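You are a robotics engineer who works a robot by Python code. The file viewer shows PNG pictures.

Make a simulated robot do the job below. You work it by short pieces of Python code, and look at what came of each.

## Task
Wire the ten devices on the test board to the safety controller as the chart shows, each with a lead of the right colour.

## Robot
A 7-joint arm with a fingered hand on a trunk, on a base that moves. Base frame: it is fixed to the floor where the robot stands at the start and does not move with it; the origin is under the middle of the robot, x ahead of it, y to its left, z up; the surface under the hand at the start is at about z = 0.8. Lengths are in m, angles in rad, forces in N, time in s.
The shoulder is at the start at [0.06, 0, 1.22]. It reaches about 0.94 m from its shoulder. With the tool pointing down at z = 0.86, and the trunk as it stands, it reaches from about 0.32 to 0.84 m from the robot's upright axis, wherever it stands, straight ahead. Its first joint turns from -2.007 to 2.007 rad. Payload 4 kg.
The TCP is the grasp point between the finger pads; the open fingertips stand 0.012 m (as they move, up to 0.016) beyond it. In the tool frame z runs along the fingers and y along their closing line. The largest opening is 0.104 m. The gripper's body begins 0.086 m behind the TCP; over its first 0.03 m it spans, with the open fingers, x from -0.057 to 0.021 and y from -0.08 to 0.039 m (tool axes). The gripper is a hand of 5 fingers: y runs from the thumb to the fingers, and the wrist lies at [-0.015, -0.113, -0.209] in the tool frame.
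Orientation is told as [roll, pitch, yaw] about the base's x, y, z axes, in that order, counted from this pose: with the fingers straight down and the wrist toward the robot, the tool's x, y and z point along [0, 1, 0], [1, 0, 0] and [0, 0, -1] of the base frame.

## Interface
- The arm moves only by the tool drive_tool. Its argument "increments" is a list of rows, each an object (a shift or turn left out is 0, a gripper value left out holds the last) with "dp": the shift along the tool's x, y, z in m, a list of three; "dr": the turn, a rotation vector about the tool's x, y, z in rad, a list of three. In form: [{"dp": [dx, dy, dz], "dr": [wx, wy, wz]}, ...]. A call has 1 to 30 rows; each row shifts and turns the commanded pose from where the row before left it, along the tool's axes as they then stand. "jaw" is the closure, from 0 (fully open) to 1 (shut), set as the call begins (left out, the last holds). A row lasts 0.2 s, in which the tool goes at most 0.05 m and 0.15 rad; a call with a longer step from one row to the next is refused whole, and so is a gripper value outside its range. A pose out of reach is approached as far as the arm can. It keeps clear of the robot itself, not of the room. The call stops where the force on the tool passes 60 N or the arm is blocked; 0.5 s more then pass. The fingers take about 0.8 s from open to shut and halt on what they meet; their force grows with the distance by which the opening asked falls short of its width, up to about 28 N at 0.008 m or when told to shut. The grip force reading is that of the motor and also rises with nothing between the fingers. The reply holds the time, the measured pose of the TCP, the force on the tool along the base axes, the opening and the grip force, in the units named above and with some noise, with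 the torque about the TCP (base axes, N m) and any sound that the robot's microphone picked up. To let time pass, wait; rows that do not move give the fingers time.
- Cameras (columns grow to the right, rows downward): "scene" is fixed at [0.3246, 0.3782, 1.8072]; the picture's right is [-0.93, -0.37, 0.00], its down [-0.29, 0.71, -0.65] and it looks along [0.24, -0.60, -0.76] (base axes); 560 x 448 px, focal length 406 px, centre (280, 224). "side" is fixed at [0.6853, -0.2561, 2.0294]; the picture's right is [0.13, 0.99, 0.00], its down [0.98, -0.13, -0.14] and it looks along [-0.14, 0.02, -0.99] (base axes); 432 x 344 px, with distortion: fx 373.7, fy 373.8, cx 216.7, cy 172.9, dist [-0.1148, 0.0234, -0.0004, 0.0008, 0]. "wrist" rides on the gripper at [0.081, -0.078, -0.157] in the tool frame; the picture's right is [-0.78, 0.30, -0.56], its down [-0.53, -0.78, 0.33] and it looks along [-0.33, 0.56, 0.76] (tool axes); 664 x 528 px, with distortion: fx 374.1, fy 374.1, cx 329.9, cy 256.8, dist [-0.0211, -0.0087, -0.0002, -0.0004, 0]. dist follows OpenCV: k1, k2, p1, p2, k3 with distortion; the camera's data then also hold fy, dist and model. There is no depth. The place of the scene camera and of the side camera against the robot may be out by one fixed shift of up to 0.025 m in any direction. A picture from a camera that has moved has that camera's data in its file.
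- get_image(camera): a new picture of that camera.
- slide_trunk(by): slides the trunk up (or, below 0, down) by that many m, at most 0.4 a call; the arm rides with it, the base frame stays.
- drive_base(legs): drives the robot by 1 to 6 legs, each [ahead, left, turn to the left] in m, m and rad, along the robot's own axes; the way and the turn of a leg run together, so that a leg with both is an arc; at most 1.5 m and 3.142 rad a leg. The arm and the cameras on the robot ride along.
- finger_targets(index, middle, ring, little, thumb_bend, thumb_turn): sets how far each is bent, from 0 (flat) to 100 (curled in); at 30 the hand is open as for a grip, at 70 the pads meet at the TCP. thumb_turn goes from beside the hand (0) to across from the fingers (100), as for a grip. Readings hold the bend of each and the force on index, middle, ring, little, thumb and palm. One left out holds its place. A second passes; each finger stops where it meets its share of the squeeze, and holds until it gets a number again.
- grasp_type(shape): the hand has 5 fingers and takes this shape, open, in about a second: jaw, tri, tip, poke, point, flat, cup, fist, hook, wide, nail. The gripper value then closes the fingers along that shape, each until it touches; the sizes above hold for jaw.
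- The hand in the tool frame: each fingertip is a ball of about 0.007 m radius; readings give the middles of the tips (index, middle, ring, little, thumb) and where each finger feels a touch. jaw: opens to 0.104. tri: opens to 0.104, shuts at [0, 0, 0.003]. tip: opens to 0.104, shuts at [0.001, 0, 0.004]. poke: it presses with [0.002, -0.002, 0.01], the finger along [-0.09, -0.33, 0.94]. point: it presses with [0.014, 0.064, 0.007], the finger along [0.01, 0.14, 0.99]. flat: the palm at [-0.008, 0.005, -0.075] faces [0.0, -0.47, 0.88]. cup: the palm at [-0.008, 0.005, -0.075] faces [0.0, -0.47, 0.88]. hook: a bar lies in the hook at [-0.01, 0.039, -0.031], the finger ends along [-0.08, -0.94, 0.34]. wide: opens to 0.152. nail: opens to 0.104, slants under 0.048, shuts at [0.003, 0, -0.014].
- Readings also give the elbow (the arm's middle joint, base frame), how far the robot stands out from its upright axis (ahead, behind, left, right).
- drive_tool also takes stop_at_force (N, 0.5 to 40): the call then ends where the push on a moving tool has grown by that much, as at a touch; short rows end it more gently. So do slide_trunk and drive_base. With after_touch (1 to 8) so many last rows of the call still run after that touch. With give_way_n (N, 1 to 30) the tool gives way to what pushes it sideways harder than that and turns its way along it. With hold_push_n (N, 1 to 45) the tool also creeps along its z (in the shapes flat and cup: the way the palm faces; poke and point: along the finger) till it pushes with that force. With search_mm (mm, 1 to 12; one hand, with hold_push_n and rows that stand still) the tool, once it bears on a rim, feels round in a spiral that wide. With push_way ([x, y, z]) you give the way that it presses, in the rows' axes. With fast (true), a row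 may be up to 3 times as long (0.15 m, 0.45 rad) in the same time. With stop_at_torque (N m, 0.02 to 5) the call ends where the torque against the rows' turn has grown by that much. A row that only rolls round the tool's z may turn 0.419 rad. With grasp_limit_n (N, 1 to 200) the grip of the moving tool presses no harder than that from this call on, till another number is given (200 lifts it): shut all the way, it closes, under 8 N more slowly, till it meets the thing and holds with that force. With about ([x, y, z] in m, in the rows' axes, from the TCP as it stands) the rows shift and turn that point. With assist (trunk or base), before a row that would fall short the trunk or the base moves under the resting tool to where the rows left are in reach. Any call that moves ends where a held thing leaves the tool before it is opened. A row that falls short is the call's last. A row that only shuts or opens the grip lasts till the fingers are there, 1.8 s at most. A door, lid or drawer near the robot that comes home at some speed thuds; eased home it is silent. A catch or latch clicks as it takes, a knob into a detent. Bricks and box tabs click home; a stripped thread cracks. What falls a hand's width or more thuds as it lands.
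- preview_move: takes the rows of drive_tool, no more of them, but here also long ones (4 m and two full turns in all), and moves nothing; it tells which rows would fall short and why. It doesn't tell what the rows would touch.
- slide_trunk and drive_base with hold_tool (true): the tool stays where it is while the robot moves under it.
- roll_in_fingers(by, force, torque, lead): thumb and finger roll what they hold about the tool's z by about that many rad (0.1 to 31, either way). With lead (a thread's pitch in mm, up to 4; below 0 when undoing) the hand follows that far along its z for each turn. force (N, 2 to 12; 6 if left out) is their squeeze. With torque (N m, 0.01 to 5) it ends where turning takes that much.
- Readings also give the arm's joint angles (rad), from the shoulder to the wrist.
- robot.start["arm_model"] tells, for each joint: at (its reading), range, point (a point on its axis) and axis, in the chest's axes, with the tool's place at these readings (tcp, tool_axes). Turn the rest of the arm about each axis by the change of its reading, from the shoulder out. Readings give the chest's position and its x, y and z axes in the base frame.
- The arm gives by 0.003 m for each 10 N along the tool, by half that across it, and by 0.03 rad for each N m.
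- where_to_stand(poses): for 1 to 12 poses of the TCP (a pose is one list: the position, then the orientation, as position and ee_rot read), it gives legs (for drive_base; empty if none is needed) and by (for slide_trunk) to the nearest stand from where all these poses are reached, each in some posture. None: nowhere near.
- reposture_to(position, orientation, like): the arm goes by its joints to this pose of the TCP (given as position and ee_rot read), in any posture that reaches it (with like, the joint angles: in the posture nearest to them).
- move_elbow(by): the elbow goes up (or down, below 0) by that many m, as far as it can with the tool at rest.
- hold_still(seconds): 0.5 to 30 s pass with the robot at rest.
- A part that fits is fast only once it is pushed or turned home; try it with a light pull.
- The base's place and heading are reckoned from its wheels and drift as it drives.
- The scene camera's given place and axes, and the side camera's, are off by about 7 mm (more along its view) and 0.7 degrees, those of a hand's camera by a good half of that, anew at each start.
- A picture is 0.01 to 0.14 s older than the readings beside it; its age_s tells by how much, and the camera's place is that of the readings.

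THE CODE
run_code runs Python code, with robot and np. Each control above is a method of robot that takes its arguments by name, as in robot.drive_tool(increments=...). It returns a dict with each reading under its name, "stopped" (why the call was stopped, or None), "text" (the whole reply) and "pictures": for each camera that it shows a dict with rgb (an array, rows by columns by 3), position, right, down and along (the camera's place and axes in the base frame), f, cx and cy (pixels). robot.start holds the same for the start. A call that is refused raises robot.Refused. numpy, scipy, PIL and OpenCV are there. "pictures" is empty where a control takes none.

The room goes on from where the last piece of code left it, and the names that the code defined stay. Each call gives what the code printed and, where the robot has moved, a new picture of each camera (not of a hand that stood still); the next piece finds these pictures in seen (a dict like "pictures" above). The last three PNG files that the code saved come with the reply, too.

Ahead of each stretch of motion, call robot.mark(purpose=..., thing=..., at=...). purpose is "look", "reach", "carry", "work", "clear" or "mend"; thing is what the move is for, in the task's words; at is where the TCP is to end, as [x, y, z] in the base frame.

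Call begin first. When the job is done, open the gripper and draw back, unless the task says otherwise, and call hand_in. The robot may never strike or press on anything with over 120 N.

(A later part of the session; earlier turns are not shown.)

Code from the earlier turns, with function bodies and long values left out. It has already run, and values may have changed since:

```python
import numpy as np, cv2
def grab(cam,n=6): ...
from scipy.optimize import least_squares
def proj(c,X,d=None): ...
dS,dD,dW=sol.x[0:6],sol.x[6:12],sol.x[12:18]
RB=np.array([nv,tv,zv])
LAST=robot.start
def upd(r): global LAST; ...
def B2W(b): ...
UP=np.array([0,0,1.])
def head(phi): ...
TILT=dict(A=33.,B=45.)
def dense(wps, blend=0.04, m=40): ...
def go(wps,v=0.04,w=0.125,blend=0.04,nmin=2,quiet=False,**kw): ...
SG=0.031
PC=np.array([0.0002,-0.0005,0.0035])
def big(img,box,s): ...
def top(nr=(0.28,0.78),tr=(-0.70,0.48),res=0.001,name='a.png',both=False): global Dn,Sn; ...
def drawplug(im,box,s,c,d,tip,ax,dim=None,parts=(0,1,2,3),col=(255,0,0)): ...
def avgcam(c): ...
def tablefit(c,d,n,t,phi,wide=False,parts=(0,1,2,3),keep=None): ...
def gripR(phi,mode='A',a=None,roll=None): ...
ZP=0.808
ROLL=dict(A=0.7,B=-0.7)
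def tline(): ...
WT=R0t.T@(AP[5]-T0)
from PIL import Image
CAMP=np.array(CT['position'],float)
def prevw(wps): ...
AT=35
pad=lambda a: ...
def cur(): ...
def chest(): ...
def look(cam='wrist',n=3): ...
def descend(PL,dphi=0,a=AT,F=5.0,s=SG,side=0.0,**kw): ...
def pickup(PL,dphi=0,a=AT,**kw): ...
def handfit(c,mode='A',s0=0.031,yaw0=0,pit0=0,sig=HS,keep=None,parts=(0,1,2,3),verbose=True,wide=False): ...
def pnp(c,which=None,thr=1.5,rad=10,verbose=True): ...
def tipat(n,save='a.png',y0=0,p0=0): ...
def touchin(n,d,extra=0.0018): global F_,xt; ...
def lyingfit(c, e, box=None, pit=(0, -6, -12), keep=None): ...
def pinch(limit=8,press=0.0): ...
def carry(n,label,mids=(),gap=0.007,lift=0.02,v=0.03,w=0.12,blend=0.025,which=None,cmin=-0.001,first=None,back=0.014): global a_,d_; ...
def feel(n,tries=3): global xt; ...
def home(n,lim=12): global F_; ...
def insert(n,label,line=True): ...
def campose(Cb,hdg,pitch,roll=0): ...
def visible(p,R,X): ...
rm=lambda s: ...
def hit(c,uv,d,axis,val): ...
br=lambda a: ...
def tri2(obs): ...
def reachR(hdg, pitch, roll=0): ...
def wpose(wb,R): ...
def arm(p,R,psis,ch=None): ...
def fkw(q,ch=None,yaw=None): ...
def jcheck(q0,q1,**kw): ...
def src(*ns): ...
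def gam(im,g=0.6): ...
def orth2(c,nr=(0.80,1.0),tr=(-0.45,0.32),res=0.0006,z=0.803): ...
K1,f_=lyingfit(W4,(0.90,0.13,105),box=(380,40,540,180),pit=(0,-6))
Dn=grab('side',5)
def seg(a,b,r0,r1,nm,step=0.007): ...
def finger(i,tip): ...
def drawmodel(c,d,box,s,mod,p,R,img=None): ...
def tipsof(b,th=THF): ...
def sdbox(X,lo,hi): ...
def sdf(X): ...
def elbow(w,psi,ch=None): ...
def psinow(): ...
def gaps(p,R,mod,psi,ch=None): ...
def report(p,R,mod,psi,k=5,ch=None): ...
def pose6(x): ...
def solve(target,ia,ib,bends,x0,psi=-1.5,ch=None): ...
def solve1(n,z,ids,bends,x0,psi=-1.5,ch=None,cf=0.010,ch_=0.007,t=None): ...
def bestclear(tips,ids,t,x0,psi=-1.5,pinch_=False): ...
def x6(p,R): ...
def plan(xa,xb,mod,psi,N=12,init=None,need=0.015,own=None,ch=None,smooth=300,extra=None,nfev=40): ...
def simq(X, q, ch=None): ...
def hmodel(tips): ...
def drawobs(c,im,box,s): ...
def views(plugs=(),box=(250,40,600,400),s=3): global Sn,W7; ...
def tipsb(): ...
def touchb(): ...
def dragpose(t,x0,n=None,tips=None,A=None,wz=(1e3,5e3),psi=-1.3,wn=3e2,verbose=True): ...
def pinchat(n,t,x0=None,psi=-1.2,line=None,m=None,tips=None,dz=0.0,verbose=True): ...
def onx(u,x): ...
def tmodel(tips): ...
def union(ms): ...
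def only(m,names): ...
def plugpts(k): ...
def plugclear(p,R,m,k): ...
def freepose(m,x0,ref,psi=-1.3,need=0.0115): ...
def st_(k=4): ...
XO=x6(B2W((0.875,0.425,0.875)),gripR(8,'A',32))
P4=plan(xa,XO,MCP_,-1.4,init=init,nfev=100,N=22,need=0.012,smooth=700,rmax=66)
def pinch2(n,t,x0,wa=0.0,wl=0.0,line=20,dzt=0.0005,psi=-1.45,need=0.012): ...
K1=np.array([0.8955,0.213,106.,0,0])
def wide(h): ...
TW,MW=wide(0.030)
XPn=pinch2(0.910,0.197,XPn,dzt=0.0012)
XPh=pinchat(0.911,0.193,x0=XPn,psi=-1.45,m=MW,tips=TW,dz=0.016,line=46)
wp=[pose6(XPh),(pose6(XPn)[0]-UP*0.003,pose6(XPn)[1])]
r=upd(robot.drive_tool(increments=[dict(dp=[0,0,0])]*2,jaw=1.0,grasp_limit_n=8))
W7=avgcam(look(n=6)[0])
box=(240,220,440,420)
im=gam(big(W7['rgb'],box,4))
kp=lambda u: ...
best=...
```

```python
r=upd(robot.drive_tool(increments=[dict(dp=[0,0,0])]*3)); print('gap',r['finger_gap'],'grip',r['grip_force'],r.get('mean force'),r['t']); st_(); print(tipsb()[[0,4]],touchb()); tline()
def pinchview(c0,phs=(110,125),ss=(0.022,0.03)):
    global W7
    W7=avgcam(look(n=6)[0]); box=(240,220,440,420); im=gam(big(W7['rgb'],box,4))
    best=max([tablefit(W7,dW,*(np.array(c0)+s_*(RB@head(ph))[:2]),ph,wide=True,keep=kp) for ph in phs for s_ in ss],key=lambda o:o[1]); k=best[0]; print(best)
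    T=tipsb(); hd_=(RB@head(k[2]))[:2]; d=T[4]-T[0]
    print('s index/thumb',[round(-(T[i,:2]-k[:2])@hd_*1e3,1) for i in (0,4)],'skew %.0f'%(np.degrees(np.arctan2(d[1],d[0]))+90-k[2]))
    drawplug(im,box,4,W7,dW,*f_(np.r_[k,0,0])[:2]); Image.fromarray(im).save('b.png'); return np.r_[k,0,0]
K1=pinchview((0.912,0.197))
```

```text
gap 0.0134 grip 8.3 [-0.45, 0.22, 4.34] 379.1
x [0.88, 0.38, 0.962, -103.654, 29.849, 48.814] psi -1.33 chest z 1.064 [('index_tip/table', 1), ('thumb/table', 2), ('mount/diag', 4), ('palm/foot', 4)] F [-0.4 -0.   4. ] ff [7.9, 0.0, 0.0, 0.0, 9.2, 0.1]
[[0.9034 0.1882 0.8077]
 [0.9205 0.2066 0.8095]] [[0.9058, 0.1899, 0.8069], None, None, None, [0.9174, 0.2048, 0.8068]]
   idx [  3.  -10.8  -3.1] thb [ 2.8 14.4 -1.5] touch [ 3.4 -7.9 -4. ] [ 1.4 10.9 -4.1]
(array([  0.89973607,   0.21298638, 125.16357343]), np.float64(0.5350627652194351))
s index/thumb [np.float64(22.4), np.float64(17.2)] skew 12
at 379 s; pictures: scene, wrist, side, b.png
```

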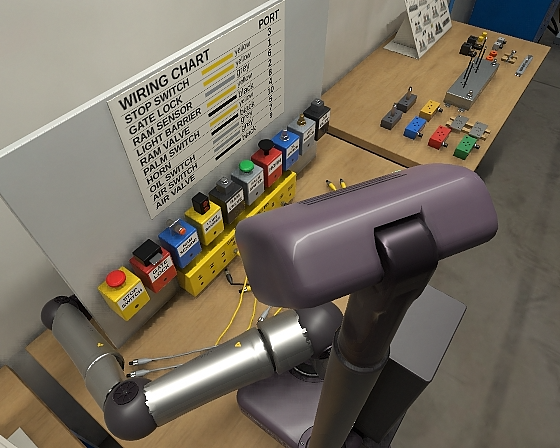

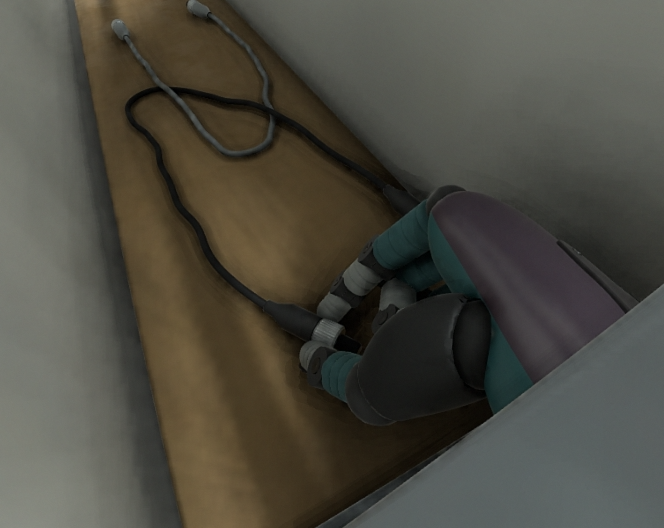

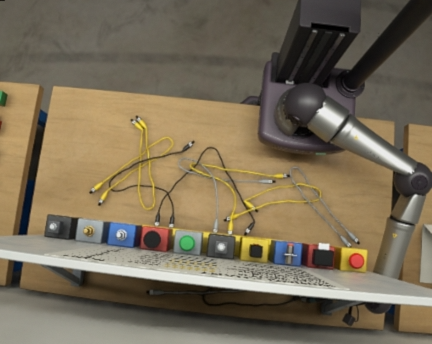

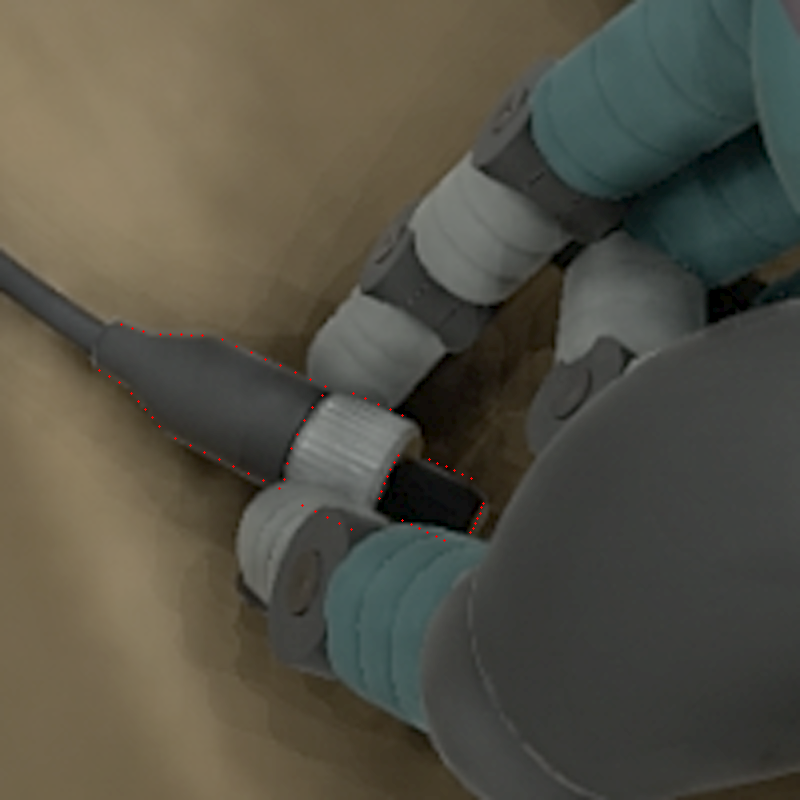

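```python
CHW,YW=chest(); TN=np.array(LAST['fingertips']); MC=tmodel(TN); p,R=cur()
k=np.isin(MC[2],['thenar','thumbp']); MC=(MC[0],MC[1]-0.0015*k,MC[2])
pl=(plugpts(K1)@RB-p)@R; MCP_=(np.vstack([MC[0],pl]),np.r_[MC[1],np.full(len(pl),0.005)],np.r_[MC[2],['plug']*len(pl)])
xa=x6(p,R)
init=[xa,[0.874,0.39,0.953,-99.5,24.5,47],[0.869,0.396,0.942,-95.5,19,44],[0.866,0.40,0.932,-93,13.5,40],[0.864,0.405,0.922,-91.3,8.5,35]]+list(P4[8:])
P4=plan(xa,XO,MCP_,-1.4,init=init,nfev=100,N=22,need=0.012,smooth=700,rmax=66)
worst=sorted([(report(p,R,MCP_,-1.4,1)[0][::-1],i) for i,(p,R) in enumerate(dense([pose6(x) for x in P4],0.008,m=3))]); print(worst[:14])
r=prevw([pose6(x) for x in P4[1:]])
```

```text
cost 453.4
[0.88, 0.38, 0.962, -103.654, 29.849, 48.814] [('index_tip/table', 1), ('thumb/table', 2), ('plug/table', 3)]
[0.876, 0.387, 0.953, -99.586, 24.496, 48.489] [('thumb/table', 9), ('flange/diag', 9), ('neck/diag', 9)]
[0.872, 0.393, 0.943, -96.543, 19.789, 46.607] [('palm/diag', 10), ('palm/board', 11), ('thumb/table', 11)]
[0.869, 0.397, 0.934, -94.361, 15.39, 43.487] [('palm/diag', 10), ('palm/board', 11), ('thenar/diag', 11)]
[0.867, 0.401, 0.926, -92.884, 11.187, 39.566] [('palm/diag', 10), ('palm/board', 11), ('thenar/diag', 11)]
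[0.867, 0.406, 0.919, -92.1, 7.219, 35.256] [('palm/diag', 10), ('palm/board', 10), ('thenar/diag', 11)]
[0.868, 0.413, 0.914, -92.031, 3.688, 31.035] [('thenar/diag', 9), ('palm/board', 9), ('palm/diag', 10)]
[0.87, 0.424, 0.911, -92.613, 0.914, 27.793] [('thenar/diag', 8), ('palm/board', 9), ('palm/diag', 9)]
[0.874, 0.438, 0.91, -93.766, -0.998, 26.605] [('palm/diag', 8), ('palm/board', 8), ('thenar/diag', 8)]
[0.877, 0.455, 0.911, -95.307, -2.014, 26.893] [('thenar/diag', 7), ('palm/board', 7), ('palm/diag', 7)]
[0.881, 0.473, 0.916, -96.686, -2.083, 27.651] [('palm/board', 7), ('palm/diag', 8), ('thumbp/diag', 8)]
[0.885, 0.49, 0.922, -97.304, -1.567, 25.467] [('palm/diag', 7), ('palm/board', 8), ('thumb/diag', 9)]
[0.886, 0.502, 0.932, -96.556, -0.683, 18.73] [('palm/board', 9), ('index/diag', 9), ('thumb/foot', 10)]
[0.884, 0.51, 0.943, -94.928, 0.817, 10.055] [('plug/diag', 8), ('palm/board', 9), ('index/diag', 10)]
[0.879, 0.517, 0.955, -92.178, 2.984, 4.102] [('palm/board', 10), ('index/diag', 11), ('plug/diag', 11)]
[0.869, 0.522, 0.968, -88.742, 5.706, 1.611] [('plug/foot', 11), ('plug/diag', 11), ('palm/board', 11)]
[0.856, 0.525, 0.98, -84.726, 9.025, 2.355] [('palm/board', 11), ('plug/foot', 12), ('plug/diag', 13)]
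[0.84, 0.526, 0.992, -80.314, 12.752, 5.672] [('palm/board', 12), ('little/board', 15), ('wrist/sign', 22)]
[0.822, 0.526, 1.003, -75.691, 16.732, 10.812] [('palm/board', 12), ('little/board', 14), ('wrist/sign', 22)]
[0.803, 0.525, 1.014, -70.931, 20.874, 17.236] [('palm/board', 15), ('little/board', 17), ('wrist/sign', 23)]
[0.781, 0.523, 1.025, -66.075, 25.12, 24.532] [('palm/board', 21), ('little/board', 23), ('ring/board', 24)]
[0.759, 0.521, 1.035, -61.159, 29.43, 32.366] [('palm/board', 27), ('wrist/sign', 27), ('ring/board', 29)]
[0.737, 0.518, 1.046, -56.213, 33.768, 40.457] [('wrist/sign', 30), ('palm/board', 37), ('forearm/sign', 39)]
[((1, 'index_tip/table'), 0), ((2, 'index_tip/table'), 1), ((4, 'index_tip/table'), 2), ((5, 'index_tip/table'), 3), ((6, 'palm/diag'), 61), ((6, 'palm/diag'), 62), ((6, 'palm/diag'), 63), ((6, 'palm/diag'), 64), ((7, 'palm/board'), 54), ((7, 'palm/board'), 55), ((7, 'palm/diag'), 56), ((7, 'palm/diag'), 57), ((7, 'palm/diag'), 58), ((7, 'palm/diag'), 59)]
every row is in reach
at 379 s; pictures: scene, wrist, side
```

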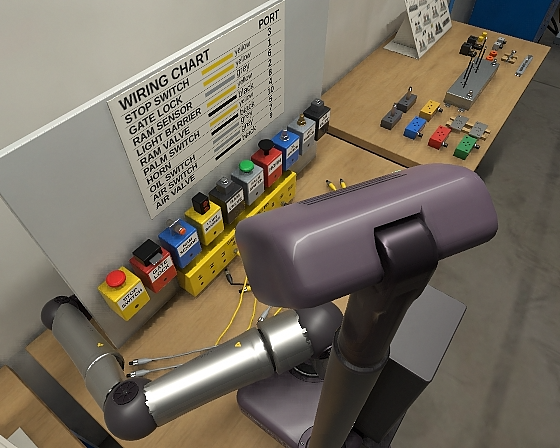

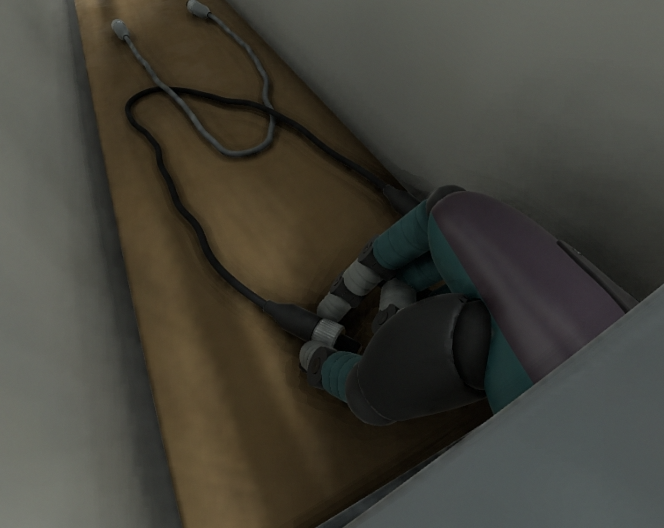

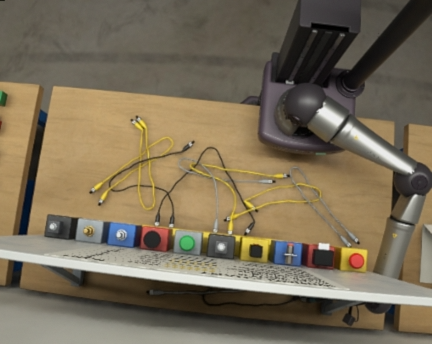

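```python
robot.mark(purpose='carry',thing='black lead from behind the board',at=[float(x) for x in pose6(XO)[0]])
wp=[(p+UP*0.002,R) for p,R in (pose6(x) for x in P4[1:])]
r=go(wp,v=0.014,w=0.085,blend=0.006,stop_at_force=7); st_(); tline()
W7=avgcam(look(n=4)[0]); Image.fromarray(gam(big(W7['rgb'],(230,0,600,420),2))).save('b.png'); top(nr=(0.66,1.02),tr=(-0.45,0.52),res=0.0008,name='a.png')
```

```text
rows 31 err mm [-0.  -0.7 -2.8] deg 0.25
TCP(board) [0.875  0.4243 0.8742] {'t': 392.1, 'stopped': None, 'ft_force': [-0.5, -0.1, 0.2], 'finger_gap': 0.0142, 'grip_force': 3.3, 'joint angles': [-1.478, 1.368, -1.244, 1.356, 0.457, 0.981, 2.197]}
x [0.737, 0.518, 1.045, -56.313, 33.746, 40.635] psi -1.17 chest z 1.070 [('wrist/sign', 30), ('palm/board', 37), ('middle/board', 39), ('ring/board', 39)] F [-0.5 -0.2  0.2] ff [2.5, 0.0, 0.0, 0.0, 2.5, 0.0]
   idx [  3.  -10.5  -1.7] thb [ 3.6 15.  -2.6] touch [ 3.7 -6.5 -4.8] [-1.1 10.2 -1.9]
at 393 s; pictures: scene, wrist, side, b.png, a.png
```

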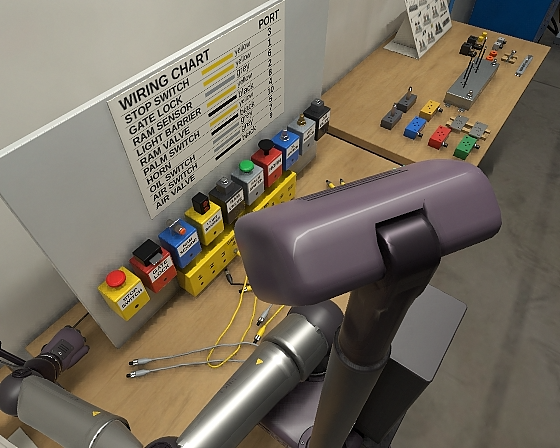

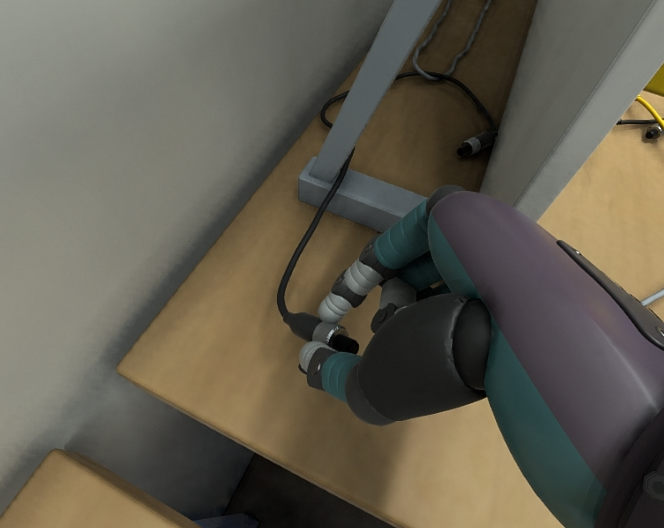

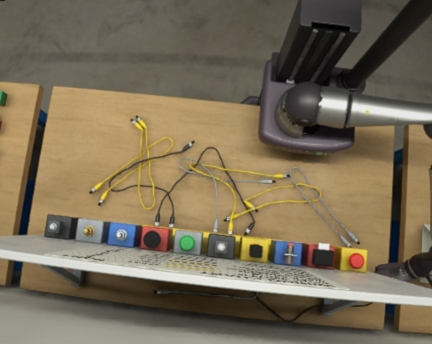

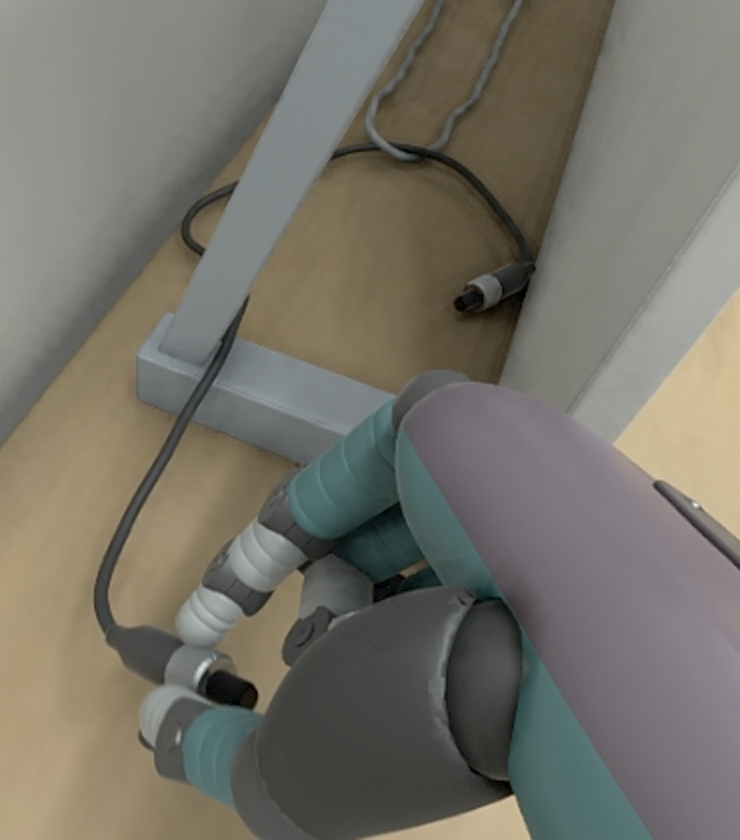

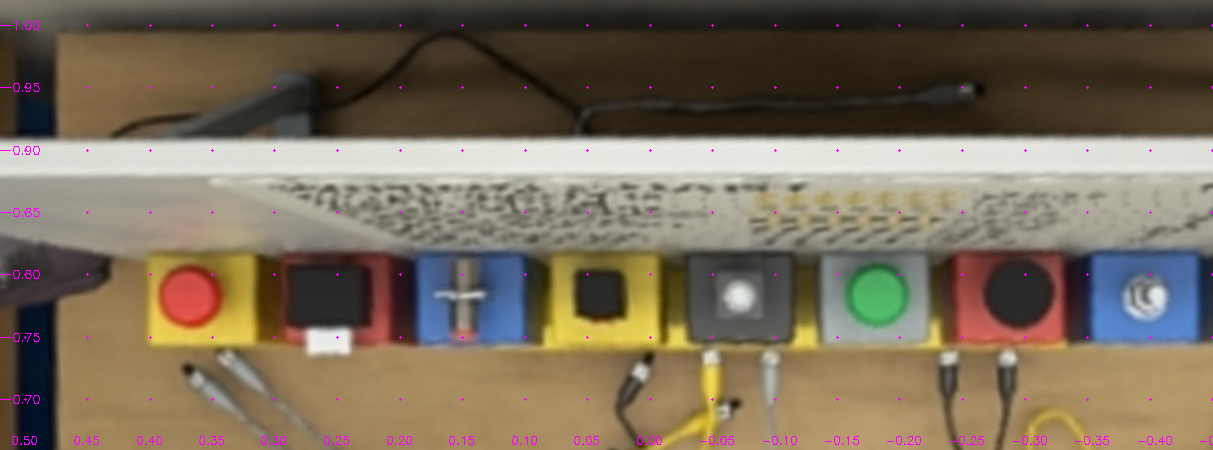

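```python
Image.fromarray(orth2(W7,tr=(-0.30,0.45))).save('c.png')
CHW,YW=chest(); tg=(B2W((0.90,0.465,0.975)),gripR(25,'A',28)); MC=tmodel(np.array(LAST['fingertips']))
for p,R in dense([cur(),tg],m=4): print((RB@p).round(3),(RB@(p+R@WT)).round(3),report(p,R,MC,-1.1,3))
robot.mark(purpose='work',thing='grey lead behind the board, towed by the black lead',at=[float(x) for x in tg[0]])
r=go([tg],v=0.012,w=0.06); st_(); tline()
def rearview(tr=(-0.30,0.45)):
    global W7
    W7=avgcam(look(n=5)[0]); Image.fromarray(orth2(W7,tr=tr)).save('b.png'); top(nr=(0.88,1.02),tr=tr,res=0.0006,name='a.png')
rearview()
```

```text
[0.875 0.424 0.874] [0.737 0.518 1.045] [('wrist/sign', 30), ('palm/board', 37), ('middle/board', 39)]
[0.881 0.434 0.899] [0.74  0.518 1.072] [('wrist/sign', 30), ('forearm/sign', 39), ('palm/board', 44)]
[0.887 0.445 0.925] [0.743 0.519 1.099] [('wrist/sign', 29), ('forearm/sign', 38), ('cam/sign', 49)]
[0.894 0.455 0.95 ] [0.747 0.519 1.127] [('wrist/sign', 30), ('forearm/sign', 39), ('cam/sign', 47)]
[0.9   0.465 0.975] [0.752 0.519 1.154] [('wrist/sign', 37), ('forearm/sign', 46), ('flange/sign', 50)]
rows 12 err mm [ -8.7 -13.1 -36.4] deg 6.33
TCP(board) [0.8913 0.4519 0.9386] {'t': 395.0, 'stopped': 'stopped in row 9: the held thing left the tool; the commanded pose is now the measured one', 'ft_force': [0.2, -0.1, 0.0], 'finger_gap': 0.0018, 'grip_force': 0.1, 'joint angles': [-1.456, 1.225, -1.246, 1.319, 0.391, 0.956, 1.981]}
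x [0.746, 0.521, 1.115, -47.167, 34.719, 37.285] psi -1.11 chest z 1.070 [('wrist/sign', 27), ('forearm/sign', 36), ('cam/sign', 45), ('flange/sign', 48)] F [ 0.2 -0.   0. ] ff [0.0, 0.0, 0.0, 0.0, 0.0, 0.0]
at 395 s; pictures: scene, wrist, side, c.png, b.png, a.png
```

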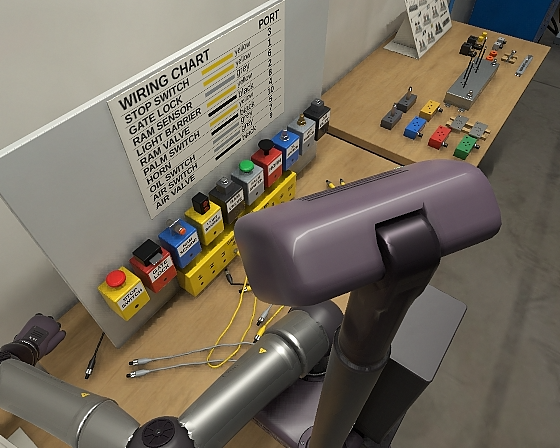

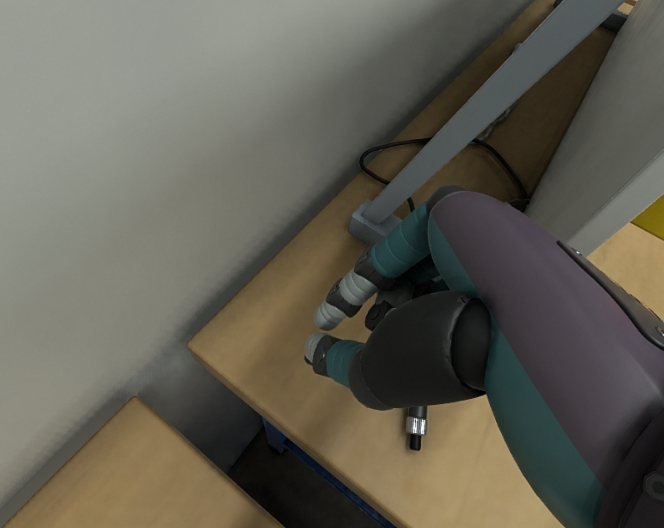

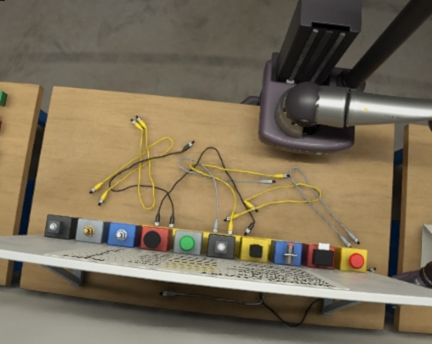

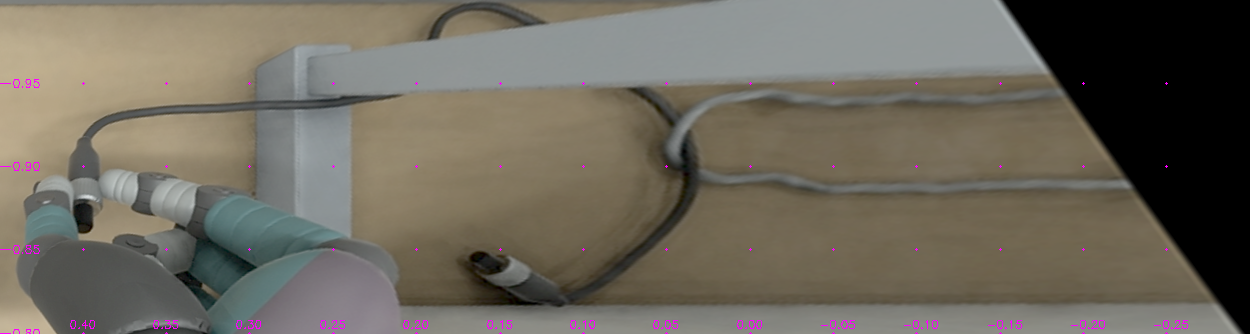

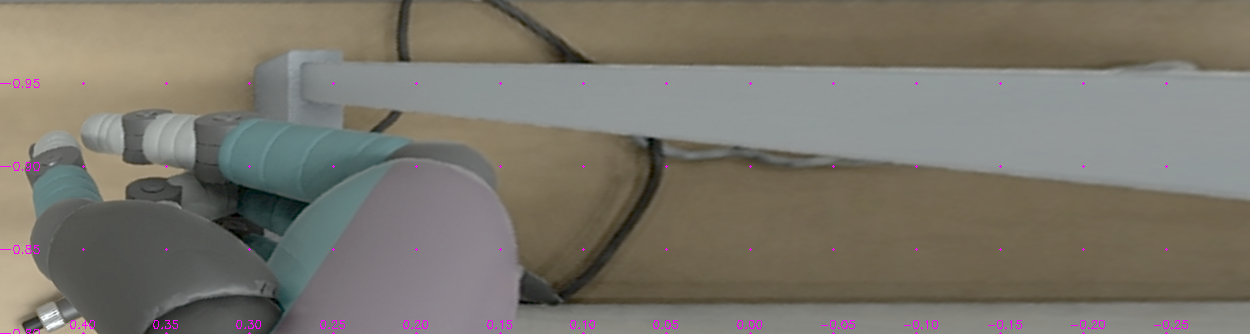

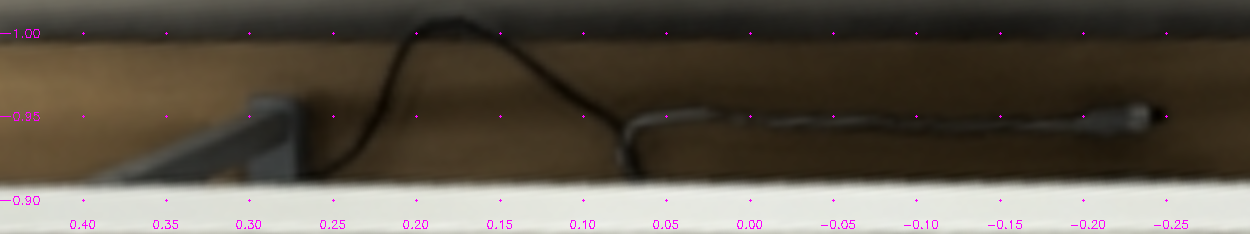

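```python
Sn=grab('scene',5); Image.fromarray(gam(big(Sn['rgb'],(60,300,150,400),9))).save('a.png')
print('K1 tip',hit(W7,(415,448),dW,2,ZP),'nut/body',hit(W7,(418,408),dW,2,ZP),'scene',hit(Sn,(86,378),dS,2,ZP),hit(Sn,(94,357),dS,2,ZP),[hit(Sn,(104,333),dS,2,z) for z in (0.803,0.82)])
print('clasp',tri2([(W7,dW,(474,140)),(Dn,dD,tuple(proj(Dn,B2W([0.925,0.072,ZP]),dD)))]))
CHW,YW=chest(); TW,MW=wide(0.02)
def cablepose(c,line,x0,tilt=38,psi=-1.2,m=None,need=0.02,wl=0.3):
    m=MW if m is None else m
    def res(x):
        p,R=pose6(x); a=(p+TW[[4,0]]@R.T)@RB.T; G,nm=gaps(p,R,m,psi); own=np.isin(nm,['index_tip','thumb']); G[0,own]=1; G[3,own]+=0.012; G[0]+=0.012; G[3]+=0.004; d=a[0]-a[1]
        return np.r_[(a.mean(0)-c)*5e3,d[2]*1e3,(np.degrees(np.arctan2(d[1],d[0]))-line)*wl,(np.degrees(np.arcsin(R[2,0]))-tilt)*0.1,np.maximum(0,need-G).max(1)**1.5*5e3]
    s=least_squares(res,x0,x_scale=[.01,.01,.01,3,3,5]); p,R=pose6(s.x); a=(p+TW[[4,0]]@R.T)@RB.T; d=a[0]-a[1]
    print(np.round(c,3),s.x.round(3).tolist(),'dz %.1f'%(d[2]*1e3),'line %.0f tilt %.0f'%(np.degrees(np.arctan2(d[1],d[0])),np.degrees(np.arcsin(R[2,0]))),report(p,R,m,psi,4)); return s.x
for c in ((0.87,0.32,0.826),(0.88,0.305,0.835),(0.89,0.325,0.865)):
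    x=cablepose(c,35,x6(B2W(c),gripR(-55,'A',38))); arm(*pose6(x),(-1.0,-1.3),ch=CHW)
```

```text
K1 tip [0.804 0.436 0.808] nut/body [0.816 0.409 0.808] scene [0.803 0.434 0.808] [0.831 0.39  0.808] [array([0.866, 0.334, 0.803]), array([0.855, 0.336, 0.82 ])]
clasp (array([0.92 , 0.071, 0.813]), [np.float64(3.5), np.float64(1.5)])
[0.87  0.32  0.826] [0.91, 0.508, 0.973, -122.73, 25.584, 43.776] dz -3.0 line 31 tilt 38 [('middle/board', 5), ('index/board', 5), ('palm/board', 6), ('index_tip/foot', 6)]
    -1.0 elbow [0.6   0.382 1.074] [([-0.9, 1.6, -1.0, 0.6, 0.4, 2.0, -3.1], -0.11), ([-0.9, 1.6, -1.0, 0.6, -2.8, -2.0, 0.0], 0.03)]
    -1.3 elbow [0.59  0.389 1.048] [([-0.9, 1.6, -1.3, 0.6, 0.6, 2.0, 3.1], -0.09), ([-0.9, 1.6, -1.3, 0.6, -2.5, -2.0, -0.1], -0.01)]
[0.88  0.305 0.835] [0.949, 0.459, 1.007, -133.116, 30.441, 31.898] dz -2.8 line 27 tilt 27 [('index_tip/foot', -2), ('thumb/foot', 10), ('palm/board', 12), ('ring/board', 13)]
    -1.0 elbow [0.625 0.358 1.091] [([-0.8, 1.5, -1.0, 0.6, 0.5, 2.0, 3.1], -0.07), ([-0.8, 1.5, -1.0, 0.6, -2.6, -2.0, -0.1], -0.01)]
    -1.3 elbow [0.616 0.367 1.065] [([-0.8, 1.6, -1.3, 0.6, 0.8, 2.1, 3.0], -0.06), ([-0.8, 1.6, -1.3, 0.6, -2.4, -2.1, -0.1], -0.06)]
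[0.89  0.325 0.865] [0.908, 0.521, 1.005, -117.478, 26.141, 51.754] dz -0.3 line 32 tilt 44 [('palm/board', 18), ('middle/board', 18), ('index/board', 18), ('ring/board', 26)]
    -1.0 elbow [0.597 0.383 1.088] [([-0.9, 1.5, -1.0, 0.6, 0.3, 2.0, -3.1], -0.07), ([-0.9, 1.5, -1.0, 0.6, -2.9, -2.0, 0.1], 0.01)]
    -1.3 elbow [0.588 0.391 1.063] [([-0.9, 1.6, -1.3, 0.6, 0.5, 2.0, 3.1], -0.13), ([-0.9, 1.6, -1.3, 0.6, -2.6, -2.0, -0.0], 0.0)]
at 395 s; pictures: a.png
```

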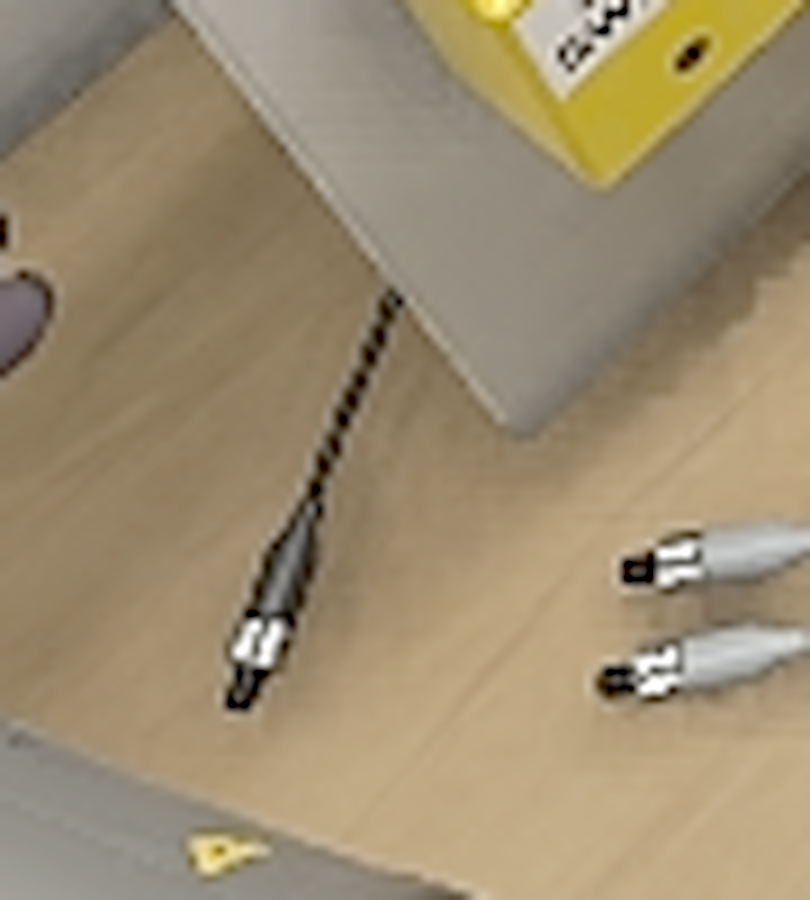

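```python
for line in (55,65):
  for c in ((0.868,0.324,0.825),(0.88,0.335,0.86)):
    x=cablepose(c,line,x6(B2W(c),gripR(line-90,'A',35)),tilt=33); arm(*pose6(x),(-1.2,),ch=CHW)
```

```text
[0.868 0.324 0.825] [0.843, 0.498, 0.991, -99.893, 28.328, 32.061] dz -4.2 line 60 tilt 27 [('palm/board', -11), ('ring/board', -11), ('little/board', -8), ('middle/board', -7)]
    -1.2 elbow [0.514 0.434 1.092] [([-1.2, 1.5, -1.2, 1.0, 0.4, 1.6, 2.6], 0.42), ([-1.2, 1.5, -1.2, 1.0, -2.7, -1.6, -0.6], 0.17)]
[0.88  0.335 0.86 ] [0.893, 0.508, 1.028, -110.217, 27.314, 25.748] dz -6.1 line 53 tilt 22 [('palm/board', 10), ('ring/board', 11), ('middle/board', 12), ('little/board', 14)]
    -1.2 elbow [0.565 0.406 1.095] [([-1.0, 1.5, -1.2, 0.7, 0.5, 1.9, 2.6], 0.15), ([-1.0, 1.5, -1.2, 0.7, -2.7, -1.9, -0.6], 0.15)]
[0.868 0.324 0.825] [0.804, 0.481, 0.998, -87.246, 30.593, 32.403] dz -2.6 line 72 tilt 27 [('palm/board', -18), ('ring/board', -17), ('little/board', -17), ('middle/board', -9)]
    -1.2 elbow [0.473 0.447 1.107] [([-1.3, 1.5, -1.2, 1.2, 0.4, 1.3, 2.4], 0.59), ([-1.3, 1.5, -1.2, 1.2, -2.7, -1.3, -0.7], 0.17)]
[0.88  0.335 0.86 ] [0.857, 0.535, 0.994, -104.624, 23.65, 49.689] dz -2.4 line 46 tilt 44 [('middle/board', 8), ('index/board', 8), ('palm/board', 8), ('ring/board', 15)]
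    -1.2 elbow [0.536 0.424 1.081] [([-1.1, 1.5, -1.2, 0.8, 0.4, 1.8, 3.0], 0.04), ([-1.1, 1.5, -1.2, 0.8, -2.8, -1.8, -0.2], 0.08)]
at 395 s; pictures: none, as the robot has not moved
```

```python
print(ROLL,TILT,AT,SG)
K1,_=lyingfit(W7,(0.804,0.436,116),box=(380,380,460,470),pit=(0,-5,-10),keep=lambda u:u[:,1]>408)
box=(370,380,460,470); im=gam(big(W7['rgb'],box,8)); drawplug(im,box,8,W7,dW,*f_(K1)[:2]); Image.fromarray(im).save('a.png')
c=np.r_[K1[:2],ZP+0.002]-0.033*(RB@head(K1[2])); print(c)
for hd_,a in ((-55,5),(-50,10),(-45,5),(-50,0)):
    R=gripR(hd_,'A',a); g=B2W(c)-R@PC; print(hd_,a,'wrist',(RB@(g+R@WT)).round(3),'cam',(RB@(g+R@CAMP)).round(3),report(g,R,MW,-1.1,6)); arm(g,R,(-0.8,-1.1),ch=CHW)
```

```text
{'A': 0.7, 'B': -0.7} {'A': 33.0, 'B': 45.0} 35 0.031
lying [  0.8033   0.4367 117.0061  -9.2121  -0.    ] cost 32
[0.81832407 0.4073145  0.81      ]
-55 5 wrist [0.889 0.498 1.022] cam [0.918 0.397 0.978] [('index_tip/table', 2), ('thumb/table', 4), ('index/table', 19), ('thumbp/table', 23), ('middle/table', 35), ('index/board', 36)]
    -0.8 elbow [0.579 0.389 1.141] [([-0.9, 1.4, -0.8, 0.8, 0.6, 1.8, 2.9], 0.09), ([-0.9, 1.4, -0.8, 0.8, -2.5, -1.8, -0.2], 0.19)]
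    -1.1 elbow [0.563 0.406 1.108] [([-1.0, 1.5, -1.1, 0.8, 0.9, 1.9, 2.8], 0.11), ([-1.0, 1.5, -1.1, 0.8, -2.3, -1.9, -0.3], 0.11)]
-50 10 wrist [0.87  0.518 1.018] cam [0.909 0.417 0.983] [('index_tip/table', 2), ('thumb/table', 4), ('index/table', 18), ('thumbp/table', 23), ('middle/table', 34), ('wrist/sign', 36)]
    -0.8 elbow [0.565 0.399 1.142] [([-1.0, 1.4, -0.8, 0.8, 0.5, 1.8, 2.9], 0.1), ([-1.0, 1.4, -0.8, 0.8, -2.6, -1.8, -0.2], 0.23)]
    -1.1 elbow [0.547 0.416 1.108] [([-1.1, 1.5, -1.1, 0.8, 0.8, 1.8, 2.8], 0.16), ([-1.1, 1.5, -1.1, 0.8, -2.4, -1.8, -0.3], 0.16)]
-45 5 wrist [0.873 0.509 1.022] cam [0.919 0.414 0.978] [('index_tip/table', 2), ('thumb/table', 4), ('index/table', 19), ('thumbp/table', 23), ('index/board', 30), ('palm/board', 34)]
    -0.8 elbow [0.565 0.397 1.147] [([-1.0, 1.3, -0.8, 0.9, 0.5, 1.8, 2.8], 0.24), ([-1.0, 1.3, -0.8, 0.9, -2.6, -1.8, -0.4], 0.25)]
    -1.1 elbow [0.548 0.415 1.111] [([-1.1, 1.5, -1.1, 0.9, 0.8, 1.8, 2.7], 0.17), ([-1.1, 1.5, -1.1, 0.9, -2.3, -1.8, -0.5], 0.17)]
-50 0 wrist [0.893 0.49  1.024] cam [0.928 0.394 0.971] [('index_tip/table', 2), ('thumb/table', 4), ('index/table', 18), ('thumbp/table', 23), ('palm/board', 30), ('index/board', 30)]
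    -0.8 elbow [0.581 0.387 1.144] [([-0.9, 1.4, -0.8, 0.8, 0.6, 1.8, 2.8], 0.19), ([-0.9, 1.4, -0.8, 0.8, -2.5, -1.8, -0.4], 0.19)]
    -1.1 elbow [0.565 0.405 1.11 ] [([-1.0, 1.5, -1.1, 0.8, 0.9, 1.9, 2.7], 0.11), ([-1.0, 1.5, -1.1, 0.8, -2.3, -1.9, -0.5], 0.11)]
at 395 s; pictures: a.png
```

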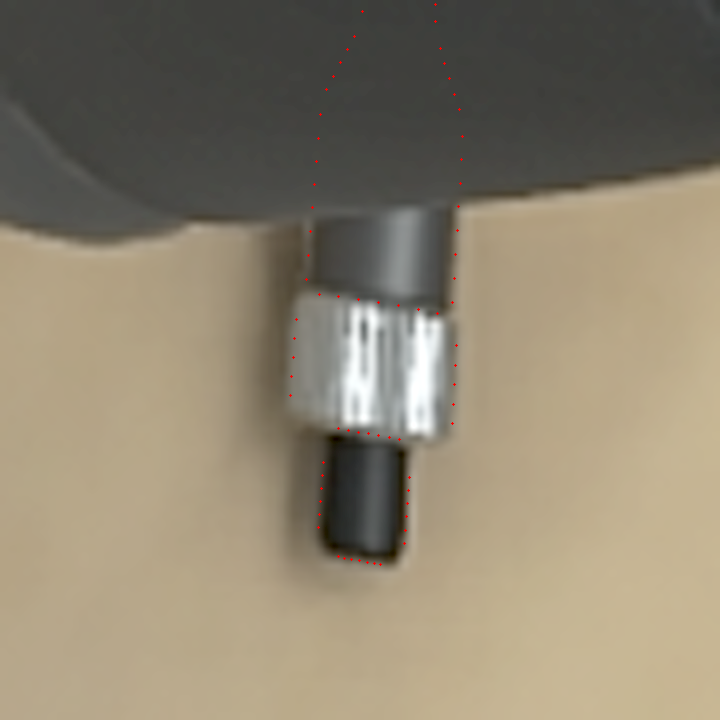

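```python
R=gripR(-54,'A',4); c=np.r_[K1[:2],0.8105]-0.032*(RB@head(K1[2])); g=B2W(c)-R@PC
wp=[(g+UP*0.03,R),(g,R)]
print(min([(report(p,R_,MW,-1.1,1)[0][::-1]) for p,R_ in dense([cur()]+wp,0.02,m=5)[:-2]]))
for q_,s_ in simq([x6(*w) for w in dense([cur()]+wp,0.02,m=2)],np.array(LAST['joint angles']))[-3:]: print(q_.round(2),s_)
r=prevw(wp)
if 'every row' in r['text']:
    robot.mark(purpose='mend',thing='black lead from behind the board',at=[float(x) for x in g])
    r=go(wp[:1],v=0.02,w=0.11,jaw=0.74); st_()
    W7=avgcam(look(n=4)[0]); K1,_=lyingfit(W7,K1[:3],pit=(-5,-10),keep=kp)
    box=(240,220,440,420); im=gam(big(W7['rgb'],box,4)); drawplug(im,box,4,W7,dW,*f_(K1)[:2]); Image.fromarray(im).save('b.png')
```

```text
(3, 'wrist/sign')
[-0.99  1.4  -1.03  0.82  0.8   1.89  2.81] -1.01
[-0.99  1.42 -1.03  0.82  0.8   1.88  2.82] -1.01
[-0.99  1.43 -1.02  0.81  0.81  1.87  2.82] -1.01
every row is in reach

rows 14 err mm [ 1.9 -0.6 -1.1] deg 0.29
TCP(board) [0.819  0.4077 0.8429] {'t': 398.4, 'stopped': None, 'ft_force': [0.4, -0.4, 0.0], 'finger_gap': 0.0275, 'grip_force': 0.1, 'joint angles': [-0.988, 1.367, -1.021, 0.815, 0.766, 1.915, 2.82]}
x [0.891, 0.498, 1.052, -138.843, 41.338, 6.437] psi -0.97 chest z 1.064 [('index_tip/table', 31), ('thumb/table', 33), ('index/board', 35), ('palm/board', 36)] F [ 0.5 -0.3  0. ] ff [0.0, 0.0, 0.0, 0.1, 0.0, 0.1]
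lying [  0.8032   0.4382 114.5213  -2.8767   0.    ] cost 66
at 398 s; pictures: scene, wrist, side, b.png
```

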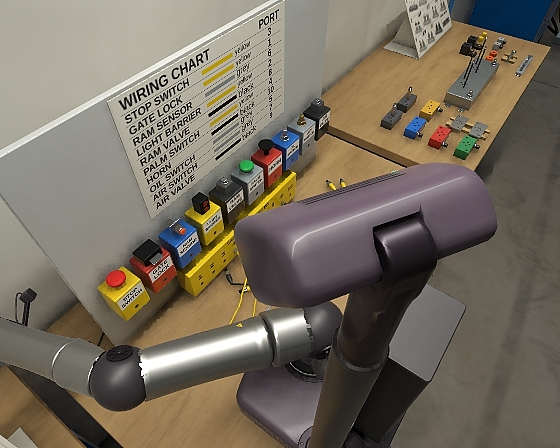

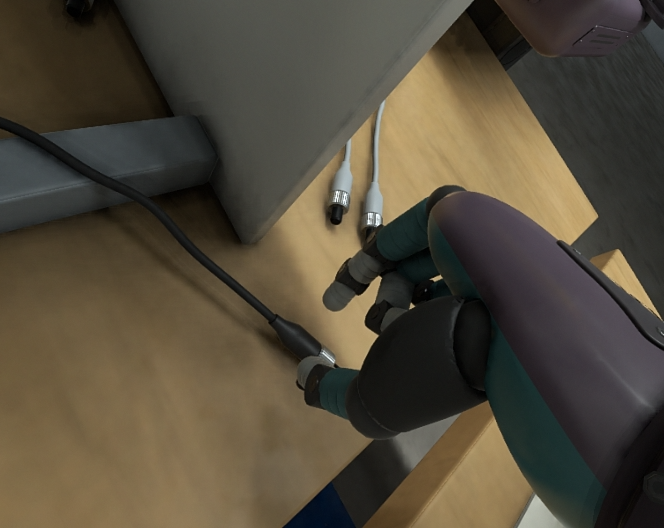

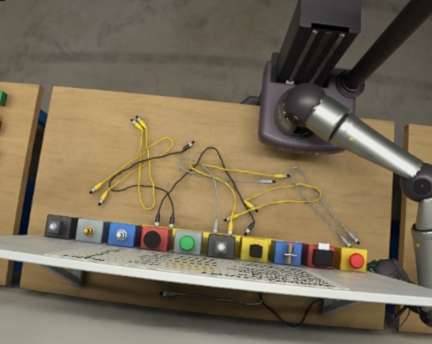

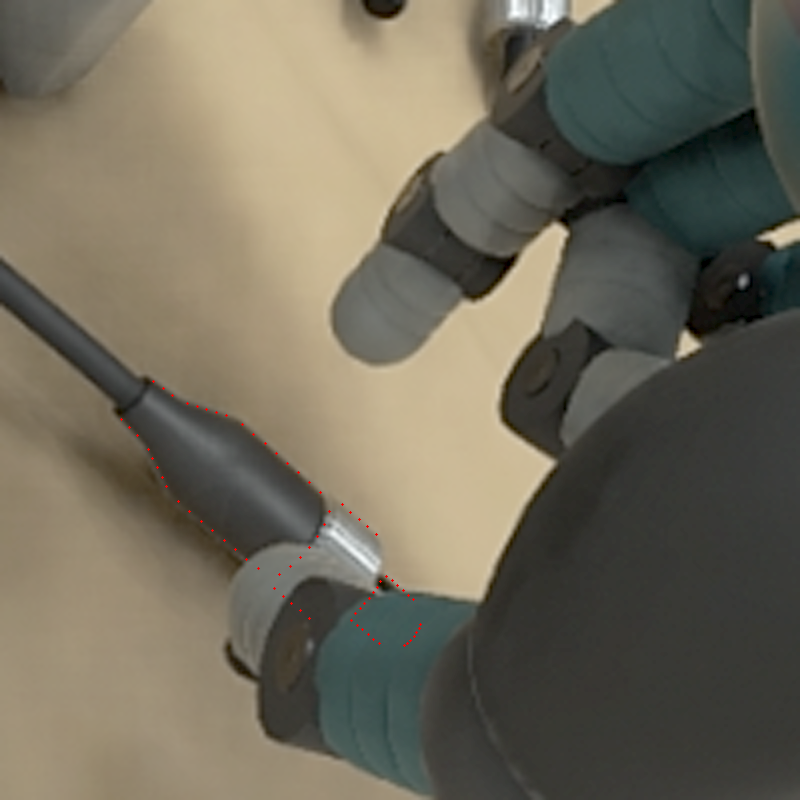

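```python
c=np.array([0.8175,0.408,0.810]); R=gripR(-55,'A',4); g=B2W(c)-R@PC
r=go([(g,R)],v=0.008,stop_at_force=4); print(tipsb()[[0,4]],touchb())
r=upd(robot.drive_tool(increments=[dict(dp=[0,0,0])]*3,jaw=1.0,grasp_limit_n=8)); print('gap',r['finger_gap'],'grip',r['grip_force'],r.get('mean force')); st_(); print(touchb()); tline()
W7=avgcam(look(n=4)[0]); Image.fromarray(gam(big(W7['rgb'],(240,220,440,420),4))).save('b.png')
```

```text
rows 6 err mm [-2.2 -1.3  0.1] deg 0.46
TCP(board) [0.8146 0.4068 0.8136] {'t': 400.4, 'stopped': None, 'ft_force': [-0.3, -0.1, 0.6], 'finger_gap': 0.0275, 'grip_force': 0.0, 'joint angles': [-0.981, 1.403, -0.993, 0.822, 0.792, 1.871, 2.848]}
[[0.7989 0.3946 0.8089]
 [0.8323 0.4198 0.8111]] []
gap 0.0111 grip 8.0 [-0.16, 0.06, -0.05]
x [0.889, 0.494, 1.024, -140.885, 41.604, 5.853] psi -0.98 chest z 1.064 [('index_tip/table', 4), ('thumb/table', 5), ('index/table', 19), ('thumbp/table', 23)] F [-0.6 -0.1  0.2] ff [6.7, 0.0, 0.0, 0.0, 6.7, 0.0]
[[0.8105, 0.4033, 0.8109], None, None, None, [0.8208, 0.4142, 0.8115]]
   idx [  3.5 -10.9  -2.4] thb [ 1.8 13.7 -2.3] touch [ 3.4 -5.8 -2.3] [ 0.5  8.8 -3.5]
at 402 s; pictures: scene, wrist, side, b.png
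```

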